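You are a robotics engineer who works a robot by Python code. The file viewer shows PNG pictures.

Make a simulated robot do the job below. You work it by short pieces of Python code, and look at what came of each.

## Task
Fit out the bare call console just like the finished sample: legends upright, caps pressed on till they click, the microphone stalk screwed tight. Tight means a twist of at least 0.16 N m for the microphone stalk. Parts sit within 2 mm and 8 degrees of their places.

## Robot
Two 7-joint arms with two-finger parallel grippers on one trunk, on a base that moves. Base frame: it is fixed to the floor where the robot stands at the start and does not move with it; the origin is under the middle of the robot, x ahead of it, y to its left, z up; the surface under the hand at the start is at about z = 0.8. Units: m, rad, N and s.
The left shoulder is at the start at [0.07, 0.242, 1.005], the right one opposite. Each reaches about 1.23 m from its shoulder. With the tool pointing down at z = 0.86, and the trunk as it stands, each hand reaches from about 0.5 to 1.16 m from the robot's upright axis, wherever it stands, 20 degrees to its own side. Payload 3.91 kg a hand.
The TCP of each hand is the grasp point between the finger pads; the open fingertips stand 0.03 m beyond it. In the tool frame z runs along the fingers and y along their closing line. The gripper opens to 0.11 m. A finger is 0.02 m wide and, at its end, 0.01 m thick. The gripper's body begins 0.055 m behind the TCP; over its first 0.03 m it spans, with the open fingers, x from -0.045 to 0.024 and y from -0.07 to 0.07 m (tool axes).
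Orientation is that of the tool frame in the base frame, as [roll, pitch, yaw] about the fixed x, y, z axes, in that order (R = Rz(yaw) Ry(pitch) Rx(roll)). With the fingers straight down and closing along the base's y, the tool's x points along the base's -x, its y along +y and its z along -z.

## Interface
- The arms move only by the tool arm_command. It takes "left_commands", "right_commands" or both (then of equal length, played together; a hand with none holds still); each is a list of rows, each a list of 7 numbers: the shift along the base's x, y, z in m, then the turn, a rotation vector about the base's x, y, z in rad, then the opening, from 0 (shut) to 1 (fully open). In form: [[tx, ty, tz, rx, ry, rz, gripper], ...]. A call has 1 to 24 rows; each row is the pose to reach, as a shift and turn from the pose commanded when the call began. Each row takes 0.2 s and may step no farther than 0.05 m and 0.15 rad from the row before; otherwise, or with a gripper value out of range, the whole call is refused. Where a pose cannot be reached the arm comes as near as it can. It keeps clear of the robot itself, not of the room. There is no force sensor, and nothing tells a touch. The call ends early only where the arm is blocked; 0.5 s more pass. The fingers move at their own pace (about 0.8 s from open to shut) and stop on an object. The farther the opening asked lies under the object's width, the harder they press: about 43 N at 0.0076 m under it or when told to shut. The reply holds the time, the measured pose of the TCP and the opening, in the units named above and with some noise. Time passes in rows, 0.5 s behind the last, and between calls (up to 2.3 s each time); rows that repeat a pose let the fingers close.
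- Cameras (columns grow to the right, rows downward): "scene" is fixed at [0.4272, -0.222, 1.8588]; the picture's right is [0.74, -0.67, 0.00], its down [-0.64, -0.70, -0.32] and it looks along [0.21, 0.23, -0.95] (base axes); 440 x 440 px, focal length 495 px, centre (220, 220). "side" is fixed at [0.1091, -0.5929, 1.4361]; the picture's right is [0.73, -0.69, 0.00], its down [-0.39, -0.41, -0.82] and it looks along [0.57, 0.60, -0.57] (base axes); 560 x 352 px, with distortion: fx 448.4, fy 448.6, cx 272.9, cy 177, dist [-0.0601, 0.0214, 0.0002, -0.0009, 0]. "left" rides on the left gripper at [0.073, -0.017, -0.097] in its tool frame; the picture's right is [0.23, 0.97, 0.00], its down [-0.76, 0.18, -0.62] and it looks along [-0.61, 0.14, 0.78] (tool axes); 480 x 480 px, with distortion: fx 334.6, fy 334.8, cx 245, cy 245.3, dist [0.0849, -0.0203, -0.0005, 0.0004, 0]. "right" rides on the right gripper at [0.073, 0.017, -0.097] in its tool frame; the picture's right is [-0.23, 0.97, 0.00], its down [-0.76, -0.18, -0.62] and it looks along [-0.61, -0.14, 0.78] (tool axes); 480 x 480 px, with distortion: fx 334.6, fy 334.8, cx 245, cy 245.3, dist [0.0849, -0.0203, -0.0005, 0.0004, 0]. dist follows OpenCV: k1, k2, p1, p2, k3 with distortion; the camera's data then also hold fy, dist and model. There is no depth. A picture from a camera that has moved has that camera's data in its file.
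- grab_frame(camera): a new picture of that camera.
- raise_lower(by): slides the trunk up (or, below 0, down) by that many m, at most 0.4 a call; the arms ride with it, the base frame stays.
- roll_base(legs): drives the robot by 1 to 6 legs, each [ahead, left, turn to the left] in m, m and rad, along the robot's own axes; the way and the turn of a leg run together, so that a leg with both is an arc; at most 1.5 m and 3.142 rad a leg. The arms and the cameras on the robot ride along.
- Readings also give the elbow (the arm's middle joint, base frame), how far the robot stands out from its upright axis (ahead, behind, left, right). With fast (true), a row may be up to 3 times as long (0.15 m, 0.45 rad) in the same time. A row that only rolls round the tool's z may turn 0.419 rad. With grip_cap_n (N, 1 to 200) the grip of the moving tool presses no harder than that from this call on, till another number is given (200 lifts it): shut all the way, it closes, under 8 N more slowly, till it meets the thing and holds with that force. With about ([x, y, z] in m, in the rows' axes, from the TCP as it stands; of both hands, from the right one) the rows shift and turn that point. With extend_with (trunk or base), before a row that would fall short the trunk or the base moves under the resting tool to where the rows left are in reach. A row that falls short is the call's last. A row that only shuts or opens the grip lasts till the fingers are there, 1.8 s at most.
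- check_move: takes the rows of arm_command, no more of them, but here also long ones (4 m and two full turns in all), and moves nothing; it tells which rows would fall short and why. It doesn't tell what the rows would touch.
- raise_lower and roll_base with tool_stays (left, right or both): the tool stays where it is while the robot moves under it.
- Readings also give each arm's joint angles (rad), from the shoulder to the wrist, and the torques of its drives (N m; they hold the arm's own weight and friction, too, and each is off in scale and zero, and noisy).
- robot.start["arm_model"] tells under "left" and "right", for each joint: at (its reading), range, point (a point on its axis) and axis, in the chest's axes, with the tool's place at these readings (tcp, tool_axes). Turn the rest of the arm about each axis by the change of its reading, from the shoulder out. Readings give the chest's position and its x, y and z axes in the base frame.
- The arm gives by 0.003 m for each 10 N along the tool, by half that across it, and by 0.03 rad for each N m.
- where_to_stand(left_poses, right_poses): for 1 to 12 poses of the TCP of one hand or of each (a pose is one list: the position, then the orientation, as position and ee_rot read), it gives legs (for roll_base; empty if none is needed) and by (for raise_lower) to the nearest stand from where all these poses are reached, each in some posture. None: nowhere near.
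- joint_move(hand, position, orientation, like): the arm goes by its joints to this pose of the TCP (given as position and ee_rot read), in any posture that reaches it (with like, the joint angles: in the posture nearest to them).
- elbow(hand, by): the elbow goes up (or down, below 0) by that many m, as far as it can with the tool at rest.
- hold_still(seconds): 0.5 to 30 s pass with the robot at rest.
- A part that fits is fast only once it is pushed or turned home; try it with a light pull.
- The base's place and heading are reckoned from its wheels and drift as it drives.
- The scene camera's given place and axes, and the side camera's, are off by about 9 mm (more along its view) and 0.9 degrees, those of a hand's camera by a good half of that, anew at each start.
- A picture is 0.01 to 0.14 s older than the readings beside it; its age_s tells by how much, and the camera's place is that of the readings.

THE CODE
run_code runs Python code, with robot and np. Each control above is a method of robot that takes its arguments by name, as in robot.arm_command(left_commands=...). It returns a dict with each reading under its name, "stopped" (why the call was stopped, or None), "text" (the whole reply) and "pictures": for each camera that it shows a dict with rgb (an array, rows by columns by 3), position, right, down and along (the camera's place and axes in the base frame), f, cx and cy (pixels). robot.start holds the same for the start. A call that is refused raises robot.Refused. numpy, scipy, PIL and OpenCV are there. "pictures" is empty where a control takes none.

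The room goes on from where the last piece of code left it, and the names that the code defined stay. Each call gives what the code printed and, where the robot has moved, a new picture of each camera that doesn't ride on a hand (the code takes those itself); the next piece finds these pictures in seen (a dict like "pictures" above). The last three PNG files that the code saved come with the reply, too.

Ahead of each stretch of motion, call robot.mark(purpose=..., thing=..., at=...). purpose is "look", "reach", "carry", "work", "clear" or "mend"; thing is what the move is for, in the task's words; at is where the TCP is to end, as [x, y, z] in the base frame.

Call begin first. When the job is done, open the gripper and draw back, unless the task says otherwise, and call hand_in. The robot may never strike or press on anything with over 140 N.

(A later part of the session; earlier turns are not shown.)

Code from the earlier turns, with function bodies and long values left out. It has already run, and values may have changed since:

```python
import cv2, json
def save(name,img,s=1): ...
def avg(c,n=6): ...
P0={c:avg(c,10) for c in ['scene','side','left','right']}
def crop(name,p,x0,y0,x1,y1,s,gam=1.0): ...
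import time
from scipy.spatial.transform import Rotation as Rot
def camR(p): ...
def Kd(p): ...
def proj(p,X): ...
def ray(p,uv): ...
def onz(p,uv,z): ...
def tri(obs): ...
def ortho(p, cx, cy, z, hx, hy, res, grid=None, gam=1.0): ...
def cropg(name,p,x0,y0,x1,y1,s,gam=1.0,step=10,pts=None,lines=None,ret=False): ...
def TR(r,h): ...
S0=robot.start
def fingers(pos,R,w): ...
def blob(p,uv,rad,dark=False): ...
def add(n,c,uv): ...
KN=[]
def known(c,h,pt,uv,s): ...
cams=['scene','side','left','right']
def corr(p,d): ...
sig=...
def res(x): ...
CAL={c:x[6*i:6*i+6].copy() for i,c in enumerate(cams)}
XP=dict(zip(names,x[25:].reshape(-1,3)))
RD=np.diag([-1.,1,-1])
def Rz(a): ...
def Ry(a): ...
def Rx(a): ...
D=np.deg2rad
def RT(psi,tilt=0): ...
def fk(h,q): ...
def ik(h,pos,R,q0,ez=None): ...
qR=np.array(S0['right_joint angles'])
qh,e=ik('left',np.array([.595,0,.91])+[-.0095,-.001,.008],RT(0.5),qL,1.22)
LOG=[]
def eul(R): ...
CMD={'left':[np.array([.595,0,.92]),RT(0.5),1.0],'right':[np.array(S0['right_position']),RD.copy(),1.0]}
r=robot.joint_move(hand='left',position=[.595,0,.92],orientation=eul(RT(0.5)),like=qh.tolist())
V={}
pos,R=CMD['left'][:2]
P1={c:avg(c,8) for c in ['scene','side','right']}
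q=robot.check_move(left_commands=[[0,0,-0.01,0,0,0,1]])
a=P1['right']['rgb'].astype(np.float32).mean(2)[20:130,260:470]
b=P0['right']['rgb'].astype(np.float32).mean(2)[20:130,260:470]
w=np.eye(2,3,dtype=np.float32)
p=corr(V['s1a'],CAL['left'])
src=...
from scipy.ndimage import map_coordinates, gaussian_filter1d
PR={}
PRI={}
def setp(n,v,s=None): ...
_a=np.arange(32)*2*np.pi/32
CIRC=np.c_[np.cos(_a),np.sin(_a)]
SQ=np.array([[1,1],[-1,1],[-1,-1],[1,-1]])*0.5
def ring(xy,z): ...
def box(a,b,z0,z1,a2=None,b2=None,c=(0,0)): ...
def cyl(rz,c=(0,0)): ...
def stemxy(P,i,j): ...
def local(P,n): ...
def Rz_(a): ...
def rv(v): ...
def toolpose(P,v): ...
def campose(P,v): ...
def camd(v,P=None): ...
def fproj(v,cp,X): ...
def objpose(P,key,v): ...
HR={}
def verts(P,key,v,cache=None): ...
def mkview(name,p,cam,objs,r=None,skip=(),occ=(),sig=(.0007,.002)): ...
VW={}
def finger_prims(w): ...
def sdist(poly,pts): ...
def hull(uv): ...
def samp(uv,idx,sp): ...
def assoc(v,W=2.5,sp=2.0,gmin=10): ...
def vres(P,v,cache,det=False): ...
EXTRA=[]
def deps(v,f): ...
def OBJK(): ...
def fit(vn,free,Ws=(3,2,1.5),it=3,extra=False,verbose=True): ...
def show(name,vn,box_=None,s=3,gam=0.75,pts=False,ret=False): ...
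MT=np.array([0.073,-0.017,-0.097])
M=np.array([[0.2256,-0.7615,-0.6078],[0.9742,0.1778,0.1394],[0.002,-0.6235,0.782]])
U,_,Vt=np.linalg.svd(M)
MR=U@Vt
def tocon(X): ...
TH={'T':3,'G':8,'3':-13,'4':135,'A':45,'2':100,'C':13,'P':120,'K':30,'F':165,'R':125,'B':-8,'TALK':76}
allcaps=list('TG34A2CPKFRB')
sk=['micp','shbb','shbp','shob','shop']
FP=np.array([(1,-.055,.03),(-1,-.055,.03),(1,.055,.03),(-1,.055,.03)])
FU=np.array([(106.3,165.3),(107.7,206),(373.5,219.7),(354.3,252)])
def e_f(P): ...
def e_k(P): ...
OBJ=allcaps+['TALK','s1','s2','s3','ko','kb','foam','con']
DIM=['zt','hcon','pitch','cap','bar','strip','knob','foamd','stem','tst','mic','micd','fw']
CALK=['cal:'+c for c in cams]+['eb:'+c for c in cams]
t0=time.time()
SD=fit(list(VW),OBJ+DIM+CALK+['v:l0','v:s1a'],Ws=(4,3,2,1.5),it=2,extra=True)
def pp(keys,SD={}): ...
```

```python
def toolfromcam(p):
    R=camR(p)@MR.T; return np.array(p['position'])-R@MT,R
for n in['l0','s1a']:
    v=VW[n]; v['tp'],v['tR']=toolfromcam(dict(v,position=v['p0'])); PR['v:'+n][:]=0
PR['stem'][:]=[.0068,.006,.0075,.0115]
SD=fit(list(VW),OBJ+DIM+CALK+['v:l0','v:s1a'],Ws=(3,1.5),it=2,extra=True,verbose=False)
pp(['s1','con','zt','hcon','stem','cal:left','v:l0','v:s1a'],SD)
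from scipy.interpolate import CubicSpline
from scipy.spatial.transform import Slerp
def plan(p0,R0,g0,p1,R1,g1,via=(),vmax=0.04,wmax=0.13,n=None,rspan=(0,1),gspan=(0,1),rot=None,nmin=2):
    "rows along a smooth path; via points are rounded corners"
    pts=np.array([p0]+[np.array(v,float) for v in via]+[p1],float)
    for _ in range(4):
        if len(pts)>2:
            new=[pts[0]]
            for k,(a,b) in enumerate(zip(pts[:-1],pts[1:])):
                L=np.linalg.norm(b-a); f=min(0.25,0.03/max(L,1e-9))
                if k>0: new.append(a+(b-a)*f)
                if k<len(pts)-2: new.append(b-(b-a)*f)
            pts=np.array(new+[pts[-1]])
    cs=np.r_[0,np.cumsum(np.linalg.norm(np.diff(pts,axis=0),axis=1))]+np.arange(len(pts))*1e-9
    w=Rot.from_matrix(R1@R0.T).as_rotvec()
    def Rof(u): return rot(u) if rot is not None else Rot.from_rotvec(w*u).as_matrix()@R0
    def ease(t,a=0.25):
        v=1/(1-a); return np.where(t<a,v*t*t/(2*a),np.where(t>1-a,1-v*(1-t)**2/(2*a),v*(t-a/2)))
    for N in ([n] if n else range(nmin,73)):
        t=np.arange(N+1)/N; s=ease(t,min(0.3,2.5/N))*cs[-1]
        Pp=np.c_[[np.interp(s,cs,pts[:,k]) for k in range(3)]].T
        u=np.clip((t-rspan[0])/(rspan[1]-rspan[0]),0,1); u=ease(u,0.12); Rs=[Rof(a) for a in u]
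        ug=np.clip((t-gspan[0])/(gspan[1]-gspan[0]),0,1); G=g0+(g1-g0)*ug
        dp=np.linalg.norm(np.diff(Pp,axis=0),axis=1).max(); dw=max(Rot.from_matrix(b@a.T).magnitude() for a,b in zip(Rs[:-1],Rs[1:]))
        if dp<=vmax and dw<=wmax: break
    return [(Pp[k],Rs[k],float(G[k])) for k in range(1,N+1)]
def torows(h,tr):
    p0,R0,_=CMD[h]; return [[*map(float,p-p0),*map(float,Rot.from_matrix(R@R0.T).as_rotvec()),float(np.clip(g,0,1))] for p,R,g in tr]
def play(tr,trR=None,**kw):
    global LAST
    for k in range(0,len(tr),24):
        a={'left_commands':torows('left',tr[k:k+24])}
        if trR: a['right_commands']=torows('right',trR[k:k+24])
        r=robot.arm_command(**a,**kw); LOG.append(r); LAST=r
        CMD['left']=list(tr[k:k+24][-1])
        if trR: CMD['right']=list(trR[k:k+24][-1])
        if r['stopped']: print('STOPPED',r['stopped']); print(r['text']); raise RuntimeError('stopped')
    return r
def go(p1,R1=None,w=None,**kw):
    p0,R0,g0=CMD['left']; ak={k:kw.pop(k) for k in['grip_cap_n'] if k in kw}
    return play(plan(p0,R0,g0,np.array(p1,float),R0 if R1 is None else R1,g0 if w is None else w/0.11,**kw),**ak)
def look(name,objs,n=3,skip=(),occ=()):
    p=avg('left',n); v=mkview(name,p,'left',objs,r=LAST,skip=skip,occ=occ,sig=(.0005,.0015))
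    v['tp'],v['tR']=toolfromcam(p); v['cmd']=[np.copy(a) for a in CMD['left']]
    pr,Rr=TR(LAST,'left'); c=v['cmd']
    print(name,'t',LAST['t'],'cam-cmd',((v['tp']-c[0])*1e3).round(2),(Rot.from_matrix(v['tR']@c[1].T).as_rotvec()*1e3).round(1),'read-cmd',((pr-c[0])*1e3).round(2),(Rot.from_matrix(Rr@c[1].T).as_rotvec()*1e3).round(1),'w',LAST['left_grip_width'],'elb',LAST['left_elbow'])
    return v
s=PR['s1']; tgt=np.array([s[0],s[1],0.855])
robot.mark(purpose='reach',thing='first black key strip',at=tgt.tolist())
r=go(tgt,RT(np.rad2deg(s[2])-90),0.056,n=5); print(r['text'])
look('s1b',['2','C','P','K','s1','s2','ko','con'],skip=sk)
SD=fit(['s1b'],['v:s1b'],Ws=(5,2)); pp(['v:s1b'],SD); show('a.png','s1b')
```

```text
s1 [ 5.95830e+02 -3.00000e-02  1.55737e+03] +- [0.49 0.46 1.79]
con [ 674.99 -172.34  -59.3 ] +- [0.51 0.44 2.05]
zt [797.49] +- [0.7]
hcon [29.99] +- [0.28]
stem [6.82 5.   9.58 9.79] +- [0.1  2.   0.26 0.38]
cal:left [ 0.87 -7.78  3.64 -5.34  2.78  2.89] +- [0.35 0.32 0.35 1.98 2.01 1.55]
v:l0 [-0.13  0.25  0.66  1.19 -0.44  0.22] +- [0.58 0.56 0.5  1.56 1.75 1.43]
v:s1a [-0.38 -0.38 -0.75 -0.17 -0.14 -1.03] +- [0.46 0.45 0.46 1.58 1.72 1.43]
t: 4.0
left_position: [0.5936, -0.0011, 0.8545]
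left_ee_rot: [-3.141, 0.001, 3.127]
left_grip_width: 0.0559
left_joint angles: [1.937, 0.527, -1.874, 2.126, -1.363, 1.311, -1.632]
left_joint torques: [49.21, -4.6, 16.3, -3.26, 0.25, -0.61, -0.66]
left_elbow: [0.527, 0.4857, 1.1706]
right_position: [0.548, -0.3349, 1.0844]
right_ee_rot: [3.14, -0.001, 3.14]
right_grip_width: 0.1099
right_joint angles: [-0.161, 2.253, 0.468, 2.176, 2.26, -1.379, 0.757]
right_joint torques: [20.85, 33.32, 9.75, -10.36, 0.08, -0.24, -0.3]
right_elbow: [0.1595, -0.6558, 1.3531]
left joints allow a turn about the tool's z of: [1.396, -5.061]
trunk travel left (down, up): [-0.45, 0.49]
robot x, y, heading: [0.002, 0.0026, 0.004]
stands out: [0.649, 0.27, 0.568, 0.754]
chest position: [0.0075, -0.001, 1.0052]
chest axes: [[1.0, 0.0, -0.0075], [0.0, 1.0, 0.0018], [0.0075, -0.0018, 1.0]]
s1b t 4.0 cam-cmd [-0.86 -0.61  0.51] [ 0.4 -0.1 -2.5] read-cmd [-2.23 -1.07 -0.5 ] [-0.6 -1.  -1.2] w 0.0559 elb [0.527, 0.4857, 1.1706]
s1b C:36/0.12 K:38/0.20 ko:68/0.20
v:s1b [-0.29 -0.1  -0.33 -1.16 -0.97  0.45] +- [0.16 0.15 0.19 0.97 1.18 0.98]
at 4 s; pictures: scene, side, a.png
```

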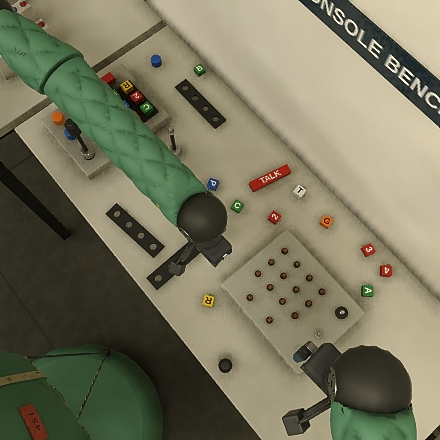

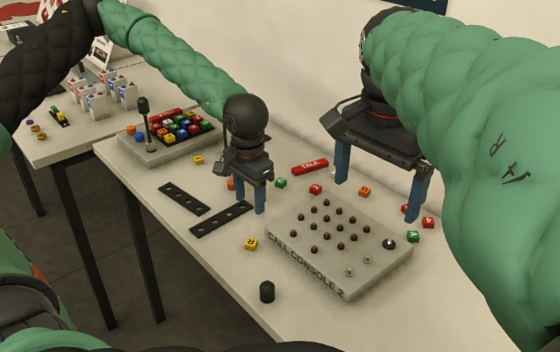

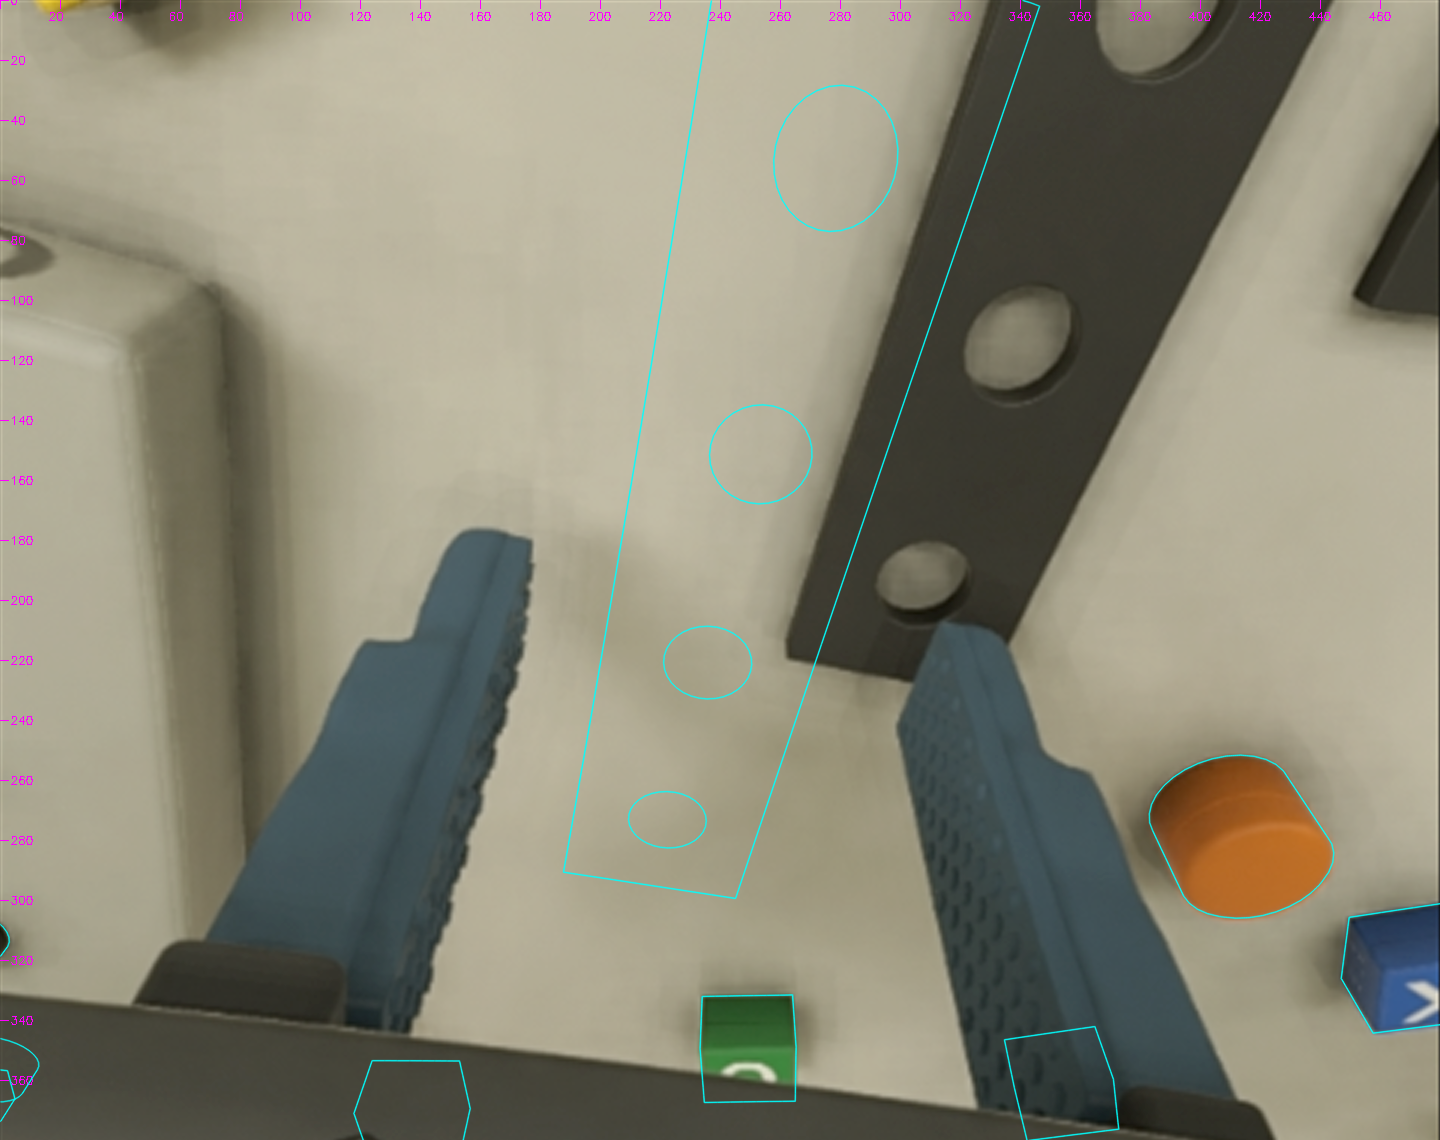

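```python
P2={c:avg(c,6) for c in ['scene','side','right']}
for c,nm in [('scene','a.png'),('side','b.png')]:
    d=np.abs(P2[c]['rgb'].astype(float)-P1[c]['rgb'].astype(float)).sum(2)
    save(nm,np.hstack([P2[c]['rgb'],np.repeat(np.clip(d*2,0,255).astype(np.uint8)[...,None],3,2)]),1.7 if c=='scene' else 1.4)
q=camd(VW['s1b'])
H=onz(q,np.array([[307.5,194],[340.5,115]]),PR['zt'][0]+0.005); print(H)
d=(H[0]-H[1])[:2]; d/=np.linalg.norm(d); c=H[1,:2]-d*0.019; print(c,np.rad2deg(np.arctan2(d[1],d[0])))
setp('s1b_',0)
old_s1=PR['s1'].copy()
for n in ['sc0','sd0','s1a']:
    VW[n]['objs']=[k if k!='s1' else 's1@old' for k in VW[n]['objs']]
setp('s1@old',old_s1,[.01,.01,.1])
setp('s1',[c[0],c[1],np.arctan2(d[1],d[0])+np.pi/2],[.01,.01,.1])
mkview('sd2',P2['side'],'side',['s1','s2']); VW['sd2']['mask']=[[(215,150),(275,150),(275,216),(240,216),(232,212),(215,185)]]
SD=fit(['s1b','sd2'],['v:s1b','s1'],Ws=(5,3,2)); pp(['v:s1b','s1'],SD); show('c.png','s1b')
```

```text
[[0.59201188 0.0305659  0.80249368]
 [0.55433301 0.0315455  0.80249368]]
[0.53533942 0.03203931] -1.4892756965023772
s1b C:36/0.09 K:39/0.31 s1:118/0.14 ko:68/0.40
sd2 s1:68/0.81 s2:84/0.07
v:s1b [-0.07 -0.53 -0.27 -0.09 -0.55  3.38] +- [0.16 0.13 0.14 0.87 1.06 0.87]
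s1 [ 535.57   31.42 1554.28] +- [0.11 0.14 1.39]
at 4 s; pictures: a.png, b.png, c.png
```

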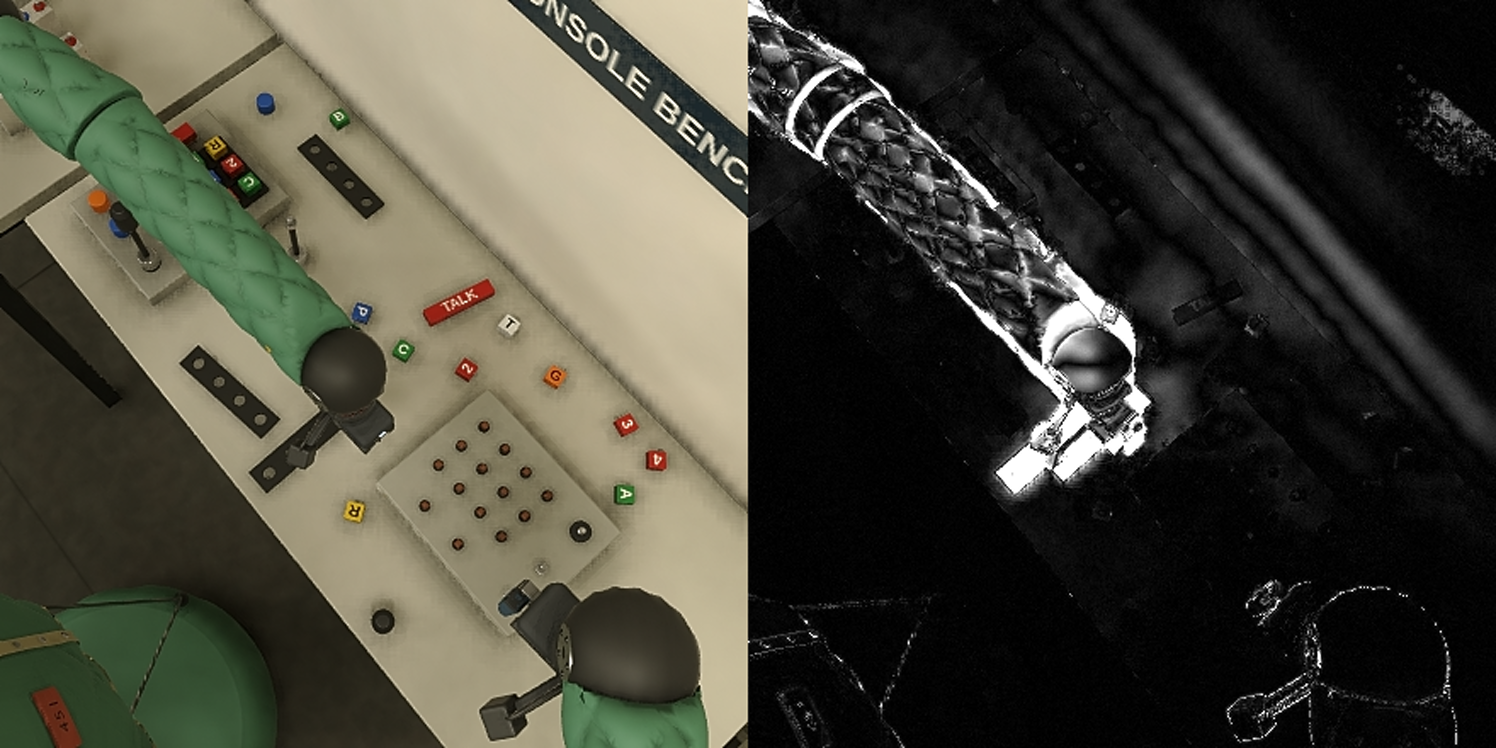

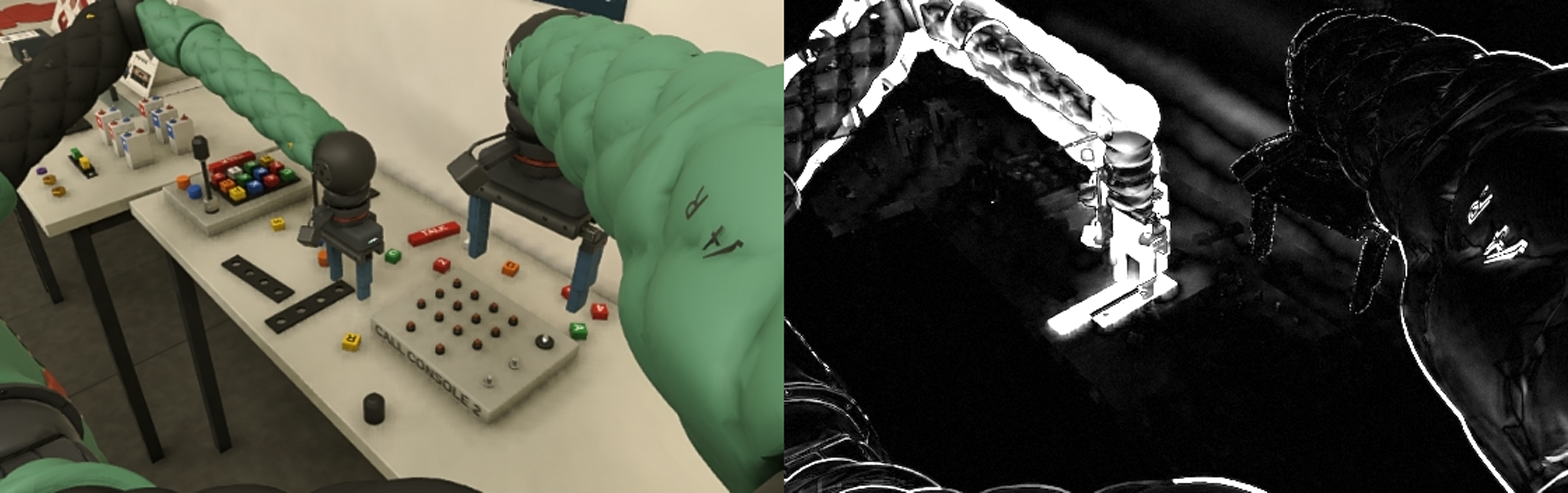

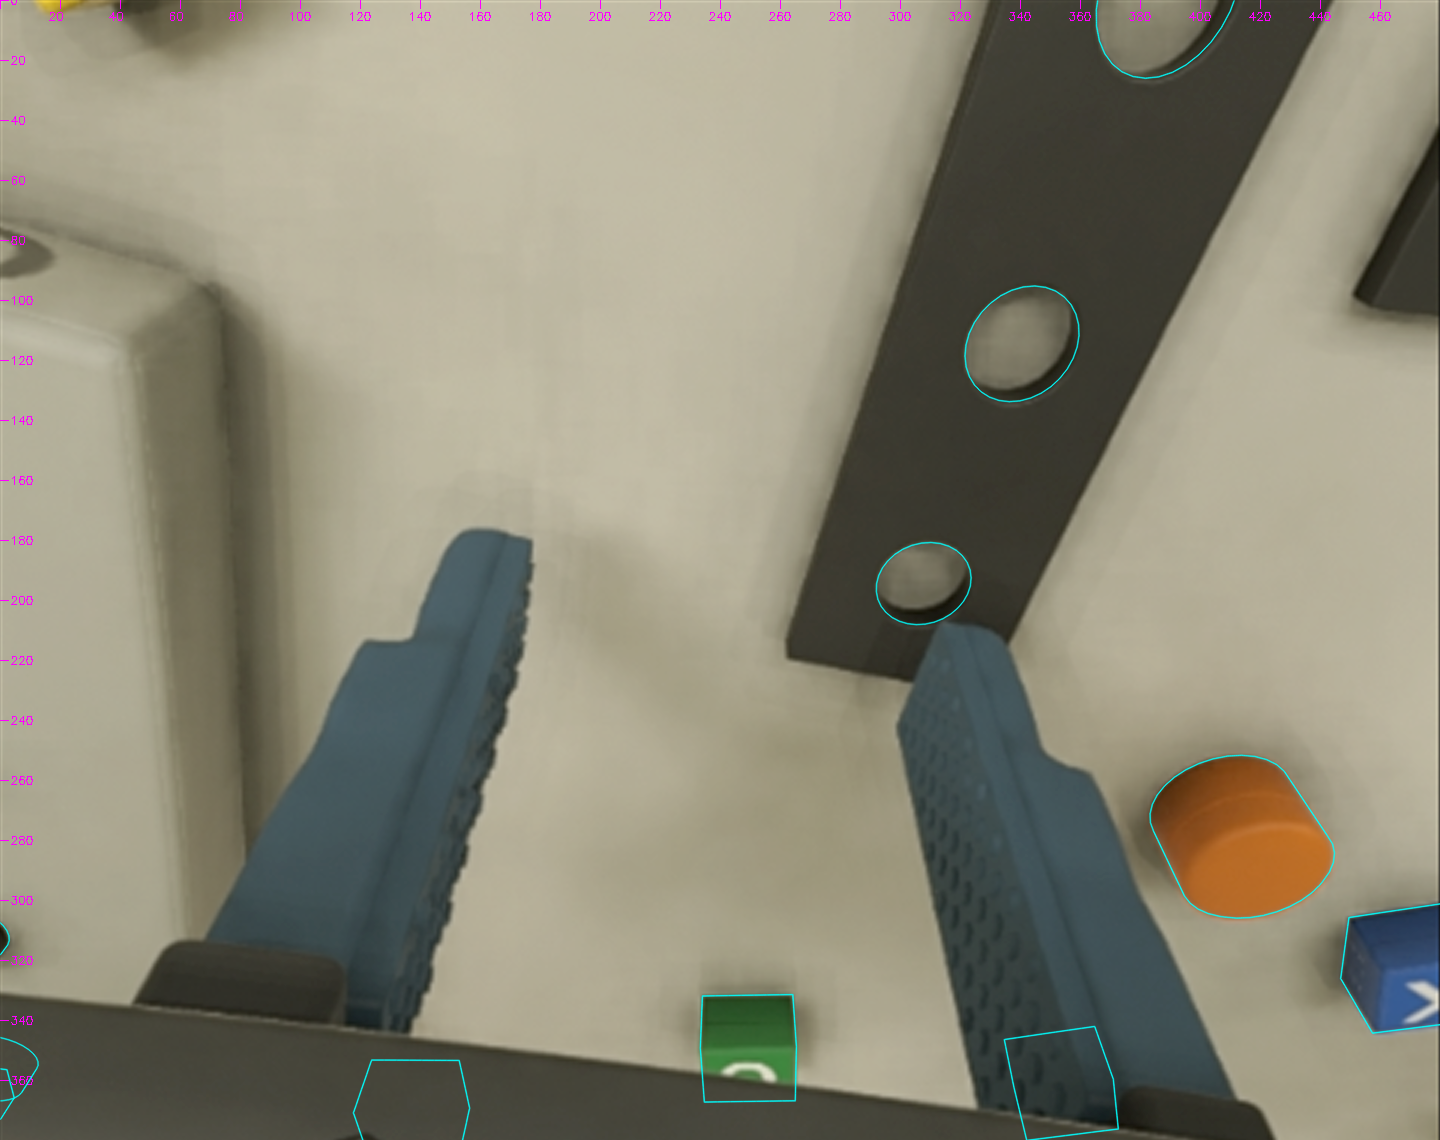

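```python
src=open('fitlib.py').read()
src=src.replace("""            if Xc[:,2].min()>0.02 and np.abs(Xc[:,:2]/Xc[:,2:]).max()<1.5:
                uv=fproj(v,cp,Xi); pr""","""            if Xc[:,2].min()>0.01 and np.abs(Xc[:,:2]/Xc[:,2:]).max()<6:
                uv=Xc[:,:2]/Xc[:,2:]*v['f']; pr""")
src=src.replace("""        X=A['X'][i]*(1-t[:,None])+A['X'][j]*t[:,None]; q=fproj(v,cp,X)
""","""        zc=(A['X']-cp[0])@cp[1][:,2]; t=t*zc[i]/(t*zc[i]+(1-t)*zc[j])
        X=A['X'][i]*(1-t[:,None])+A['X'][j]*t[:,None]; q=fproj(v,cp,X); Xc=(X-cp[0])@cp[1]; qp=Xc[:,:2]/Xc[:,2:]*v['f']
""")
src=src.replace("n*=np.sign(((q-uv.mean(0))*n).sum(1))[:,None]","e_=uv[j]-uv[i]; n_=np.c_[e_[:,1],-e_[:,0]]; n*=np.sign(((qp-uv.mean(0))*n_).sum(1))[:,None]")
src=src.replace("ok=(q[:,0]>4)&(q[:,0]<Wd-5)&(q[:,1]>4)&(q[:,1]<H-5)","ok=(q[:,0]>4)&(q[:,0]<Wd-5)&(q[:,1]>4)&(q[:,1]<H-5)&(np.abs(qp).max(1)<0.85*v['f'])")
src=src.replace("ok&=sdist(B['uv'][B['h']],q)>1.8","ok&=sdist(B['uv'][B['h']],qp)>1.8")
src=src.replace("""            if Xc[:,2].min()<0.02 or np.abs(Xc[:,:2]/Xc[:,2:]).max()>1.5: continue
            h=np.arange(32,64) if kind=='h' else hull(fproj(v,cp,Xi)); h=np.r_[h,h[0]]
            Xd=np.vstack([np.linspace(Xi[a],Xi[b],8) for a,b in zip(h[:-1],h[1:])]); L.append(fproj(v,cp,Xd))""","""            if Xc[:,2].min()<0.01: continue
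            h=np.arange(32,64) if kind=='h' else hull(Xc[:,:2]/Xc[:,2:]*300); h=np.r_[h,h[0]]
            Xd=np.vstack([np.linspace(Xi[a],Xi[b],30 if len(h)<10 else 2) for a,b in zip(h[:-1],h[1:])]); Xc=(Xd-cp[0])@cp[1]
            g=np.abs(Xc[:,:2]/Xc[:,2:]).max(1)<0.95; q=fproj(v,cp,Xd)
            for seg in np.split(np.arange(len(g)),np.where(np.diff(g))[0]+1):
                if g[seg[0]] and len(seg)>1: L.append(q[seg])""")
src=src.replace("PR={}; PRI={}\n","").replace("VW={}\n","").replace("HR={}\n","").replace("EXTRA=[]\n","")
open('fitlib.py','w').write(src); exec(src)
SD=fit(['s1b'],['v:s1b','s1'],Ws=(3,2)); pp(['v:s1b','s1'],SD)
s=PR['s1']; tgt=np.array([s[0]+0.0008,s[1]+0.0008,0.8285])
robot.mark(purpose='mend',thing='first black key strip, which has shifted',at=tgt.tolist())
r=go(tgt,RT(np.rad2deg(s[2])-90),0.049,via=[[tgt[0],tgt[1],0.855]],n=7); print(r['left_joint torques'])
look('s1c',['C','K','s1','s2','ko','R'],skip=sk)
SD=fit(['s1c'],['v:s1c'],Ws=(5,2)); pp(['v:s1c'],SD); show('a.png','s1c')
```

```text
s1b C:35/0.10 K:37/0.22 s1:344/0.09 s2:34/0.17 ko:63/0.25
v:s1b [-0.28 -0.12 -0.39 -1.03 -1.48  0.63] +- [0.11 0.08 0.09 0.8  0.79 0.53]
s1 [ 535.46   31.89 1551.29] +- [0.08 0.05 0.69]
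[44.92, -5.68, 13.54, -1.8, 0.36, -0.94, -0.65]
s1c t 5.8 cam-cmd [1.88 1.33 1.65] [2.6 2.6 8.1] read-cmd [ 0.24 -0.19  2.1 ] [0.6 1.  6.9] w 0.0498 elb [0.511, 0.5123, 1.1633]
s1c s1:469/0.13 s2:195/0.12 ko:8/0.34
v:s1c [-0.97 -1.64 -0.63 -1.08 -0.27 -1.62] +- [0.04 0.02 0.05 0.65 0.65 0.3 ]
at 6 s; pictures: scene, side, a.png
```

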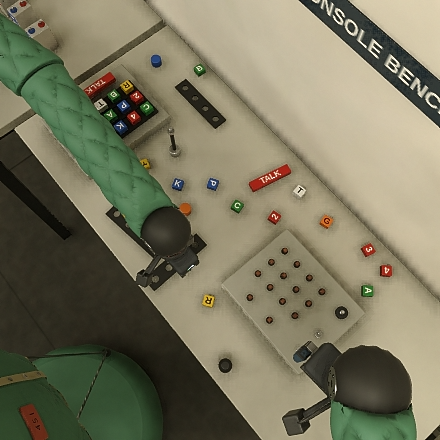

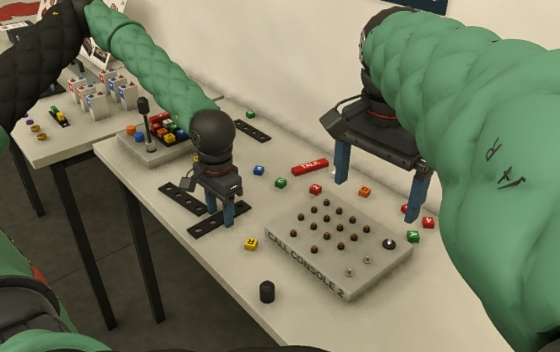

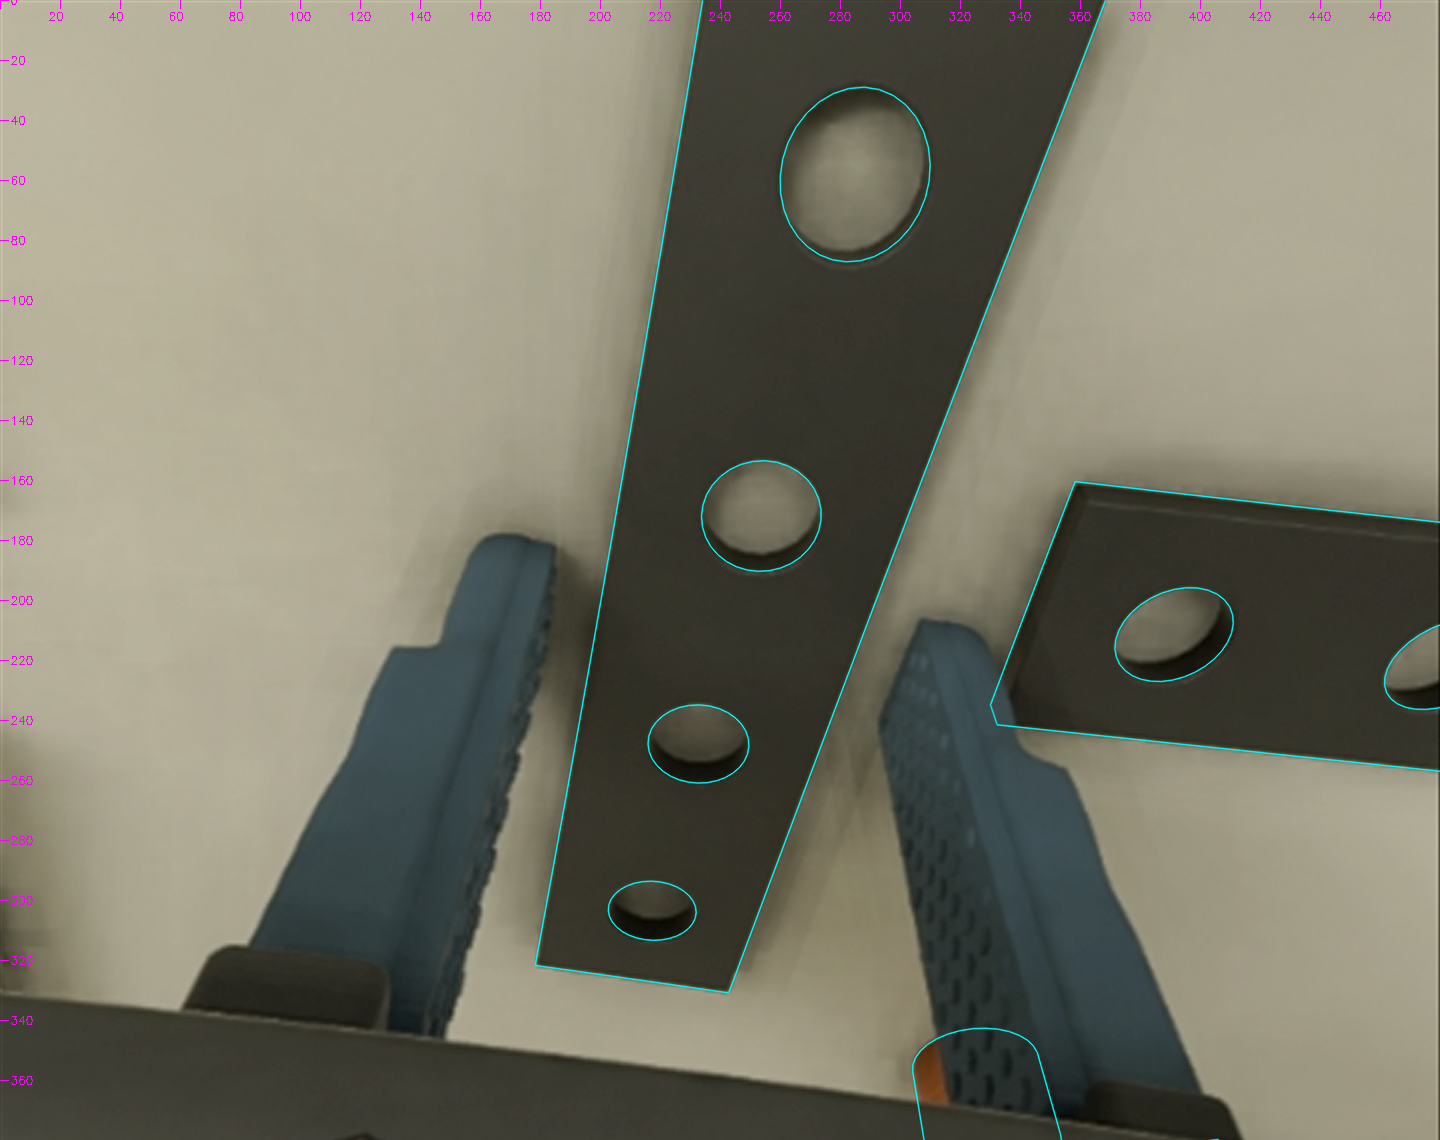

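```python
def shut(dz=0,cap=200,g=0.0):
    p,R,g0=CMD['left']; tr=[]
    if dz: p=p+[0,0,dz]; tr.append((p,R,g0))
    tr+=[(p,R,g)]
    return play(tr,grip_cap_n=cap)
robot.mark(purpose='reach',thing='first black key strip',at=(CMD['left'][0]+[0,0,0.001]).tolist())
r=shut(0.001,25); print(r['left_joint torques'])
v=look('s1d',['s1@g','s2','ko']); setp('s1@g',PR['s1'],[.005,.005,.05])
SD=fit(['s1d'],['v:s1d','s1@g'],Ws=(4,2)); pp(['v:s1d','s1@g'],SD); show('a.png','s1d')
pR=np.array([.58,-.52,1.02]); RR=RT(78,25)
trR=plan(*CMD['right'],pR,RR,1.0,n=14)
print(robot.check_move(right_commands=torows('right',trR))['text'])
q,e=ik('right',pR,RR,qR); print(q.round(2),e,fk('right',q)[2].round(3))
```

```text
[46.57, -6.42, 14.2, -2.64, 0.2, -0.7, -0.66]
s1d t 7.1 cam-cmd [0.05 0.4  0.75] [4.8 3.1 0.6] read-cmd [ 0.44 -0.39  1.2 ] [ 1.6  2.  -2.1] w 0.0352 elb [0.511, 0.5123, 1.1633]
s1d s1@g:385/0.14 s2:214/0.10
v:s1d [ 1.14 -0.87 -0.85 -0.91 -0.01 -1.55] +- [0.07 0.06 0.06 0.94 0.68 1.02]
s1@g [ 535.87   32.48 1550.23] +- [0.07 0.05 1.15]
every row is in reach
[-0.17  1.66  0.48  1.98  2.12 -1.53 -0.87] 0.00013644788475347463 [[ 0.07  -0.157  1.005]
 [ 0.07  -0.243  1.005]
 [ 0.073 -0.405  1.02 ]
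 [ 0.114 -0.78   1.066]
 [ 0.268 -0.745  1.111]
 [ 0.563 -0.599  1.192]
 [ 0.568 -0.576  1.142]]
at 7 s; pictures: scene, side, a.png
```

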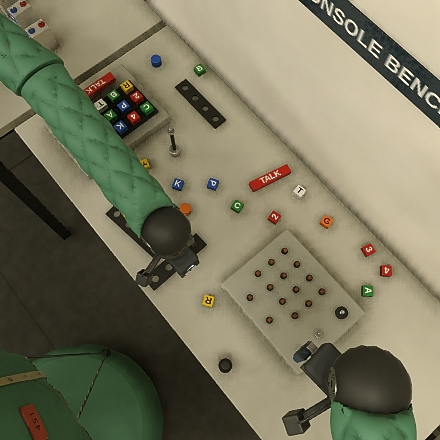

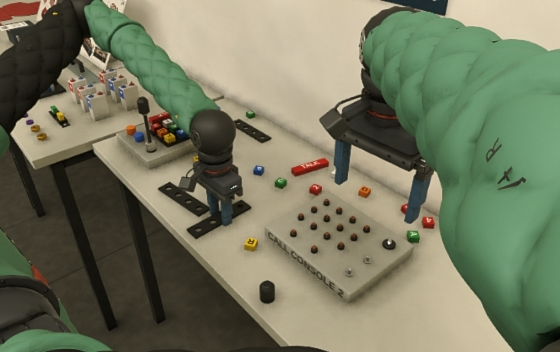

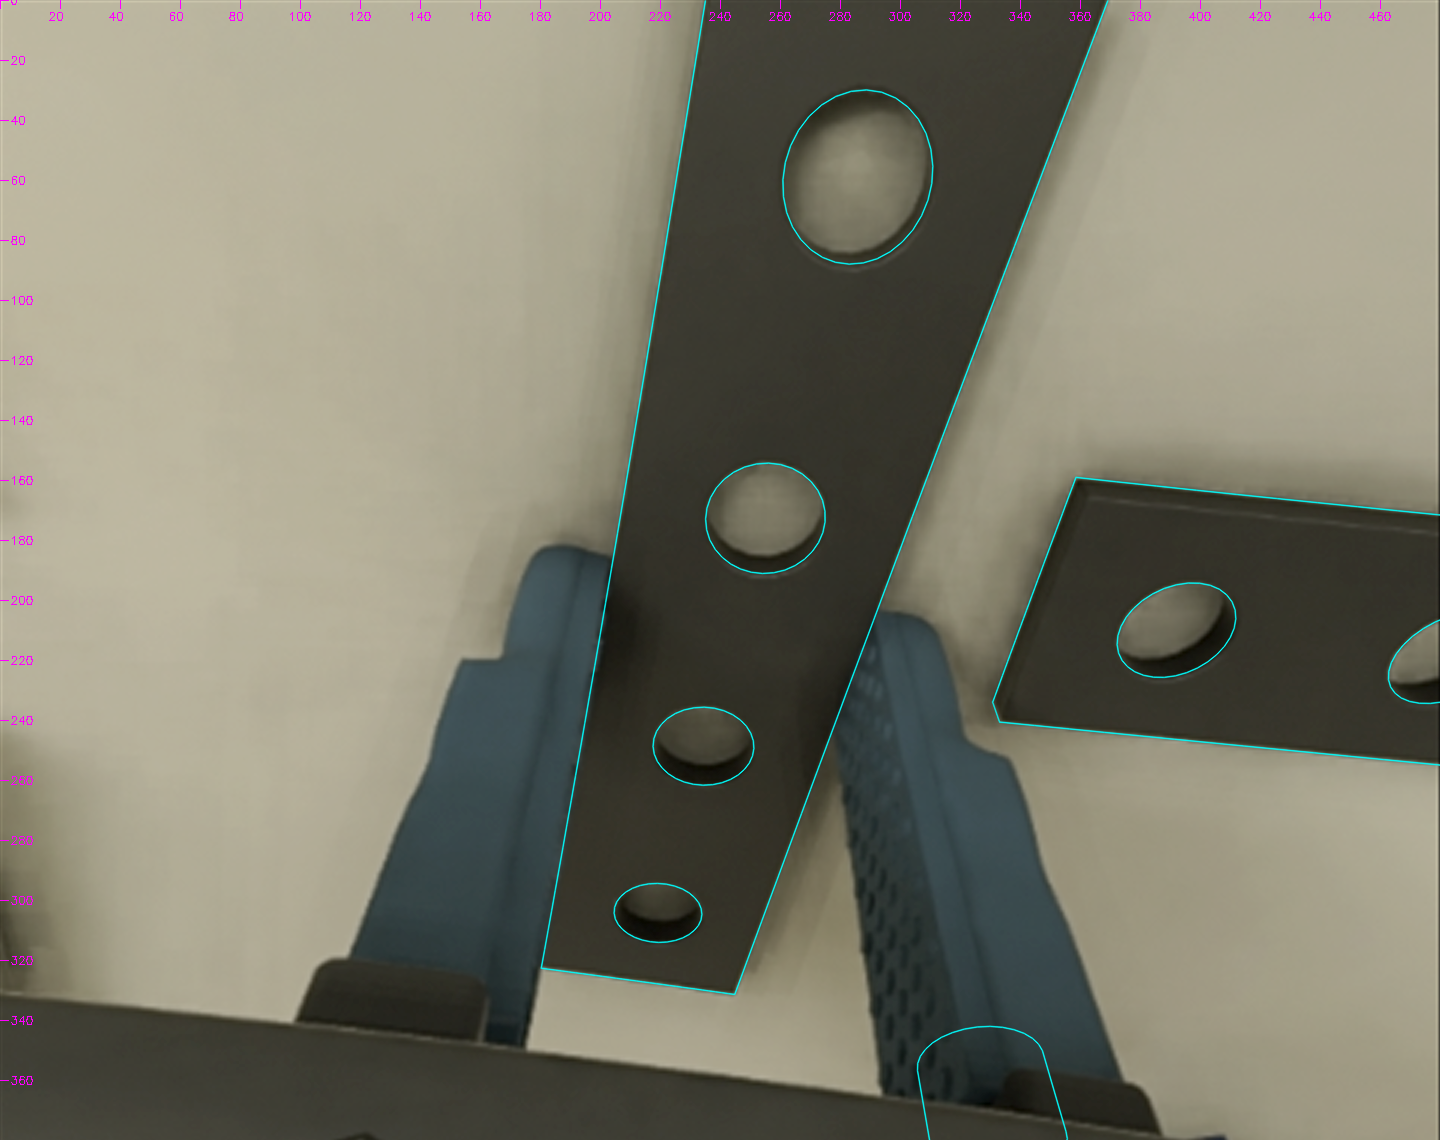

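```python
def inhand(key,src_key,vn):
    v=VW[vn]; p,R=toolpose(PR,v); po,Ro=objpose(PR,src_key,v)
    HR[key]=R.T@Ro; setp(key,list(R.T@(po-p))+[0,0,0],[.001,.001,.001,.02,.02,.02]); print(key,(PR[key][:3]*1e3).round(2),(HR[key]).round(3).tolist())
def conpt(xy,z=0):
    p,R=objpose(PR,'con',None); return p+R@np.array([xy[0],xy[1],z])
def tool_for(key,pos,Ro):
    q=PR[key]; Rh=rv(q[3:])@HR[key]; R=Ro@Rh.T; return np.array(pos)-R@q[:3],R
inhand('s1@h','s1@g','s1d')
cy=PR['con'][2]
pT,RTg=tool_for('s1@h',conpt([0.038,0],0.027),Rz(cy+np.pi)); print(pT,RTg.round(3))
RTg=RT(np.rad2deg(cy)+90)
p0=CMD['left'][0]
tr=plan(*CMD['left'],pT,RTg,0.0,via=[p0+[0,0,0.085],pT+[0,0,0.035]],rspan=(0.12,0.88)); print(len(tr))
trR=plan(*CMD['right'],pR,RR,1.0,n=14); trR+=[trR[-1]]*(len(tr)-len(trR))
robot.mark(purpose='carry',thing='first black key strip',at=pT.tolist())
r=play(tr,trR); print(r['text'])
v=look('s1e',['s1@h','con','2','C','R','P','ko','K'],skip=sk)
SD=fit(['s1e'],['v:s1e','s1@h'],Ws=(6,4,2)); pp(['v:s1e','s1@h'],SD); show('a.png','s1e')
save('b.png',avg('right',3)['rgb'],2)
```

```text
s1@h [ 1.48  0.11 31.91] [[-0.0, 1.0, 0.003], [1.0, 0.0, 0.004], [0.004, 0.003, -1.0]]
[ 0.71324735 -0.17302435  0.88638603] [[-0.059 -0.998 -0.004]
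 [-0.998  0.059 -0.003]
 [ 0.003  0.004 -1.   ]]
18
t: 11.6
left_position: [0.7144, -0.1745, 0.8846]
left_ee_rot: [3.14, -0.001, -1.633]
left_grip_width: 0.0352
left_joint angles: [2.021, 0.148, -1.963, 1.651, -1.133, 1.239, -0.291]
left_joint torques: [55.03, 2.49, 16.19, -6.02, 0.33, -0.79, -0.66]
left_elbow: [0.5611, 0.2891, 1.2246]
right_position: [0.5803, -0.5186, 1.0217]
right_ee_rot: [3.138, 0.438, -1.781]
right_grip_width: 0.1099
right_joint angles: [-0.145, 1.655, 0.482, 1.993, 2.121, -1.552, -0.843]
right_joint torques: [19.09, 53.52, 14.01, -4.03, 0.34, 0.01, -0.19]
right_elbow: [0.1107, -0.7772, 1.0604]
left joints allow a turn about the tool's z of: [2.793, -3.84]
right joints allow a turn about the tool's z of: [4.538, -2.094]
trunk travel left (down, up): [-0.45, 0.49]
robot x, y, heading: [0.002, 0.0026, 0.004]
stands out: [0.771, 0.27, 0.363, 0.869]
chest position: [0.0062, -0.0053, 1.003]
chest axes: [[1.0, 0.0, -0.0081], [0.0001, 1.0, 0.005], [0.0081, -0.005, 1.0]]
s1e t 11.6 cam-cmd [-0.65 -0.99 -1.42] [-2.1  2.  -0.5] read-cmd [ 1.15 -1.48 -1.79] [-0.9  1.7 -2.9] w 0.0352 elb [0.5611, 0.2891, 1.2246]
s1e s1@h:417/0.13 con:271/0.27 R:31/1.15
v:s1e [ 2.1  -1.38 -0.06 -0.38  0.69 -0.26] +- [0.07 0.07 0.14 1.06 1.   0.53]
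s1@h [ 1.36  0.16 32.12 -6.47 -1.18  0.86] +- [0.04 0.03 0.08 4.6  1.06 0.43]
at 12 s; pictures: scene, side, a.png, b.png
```

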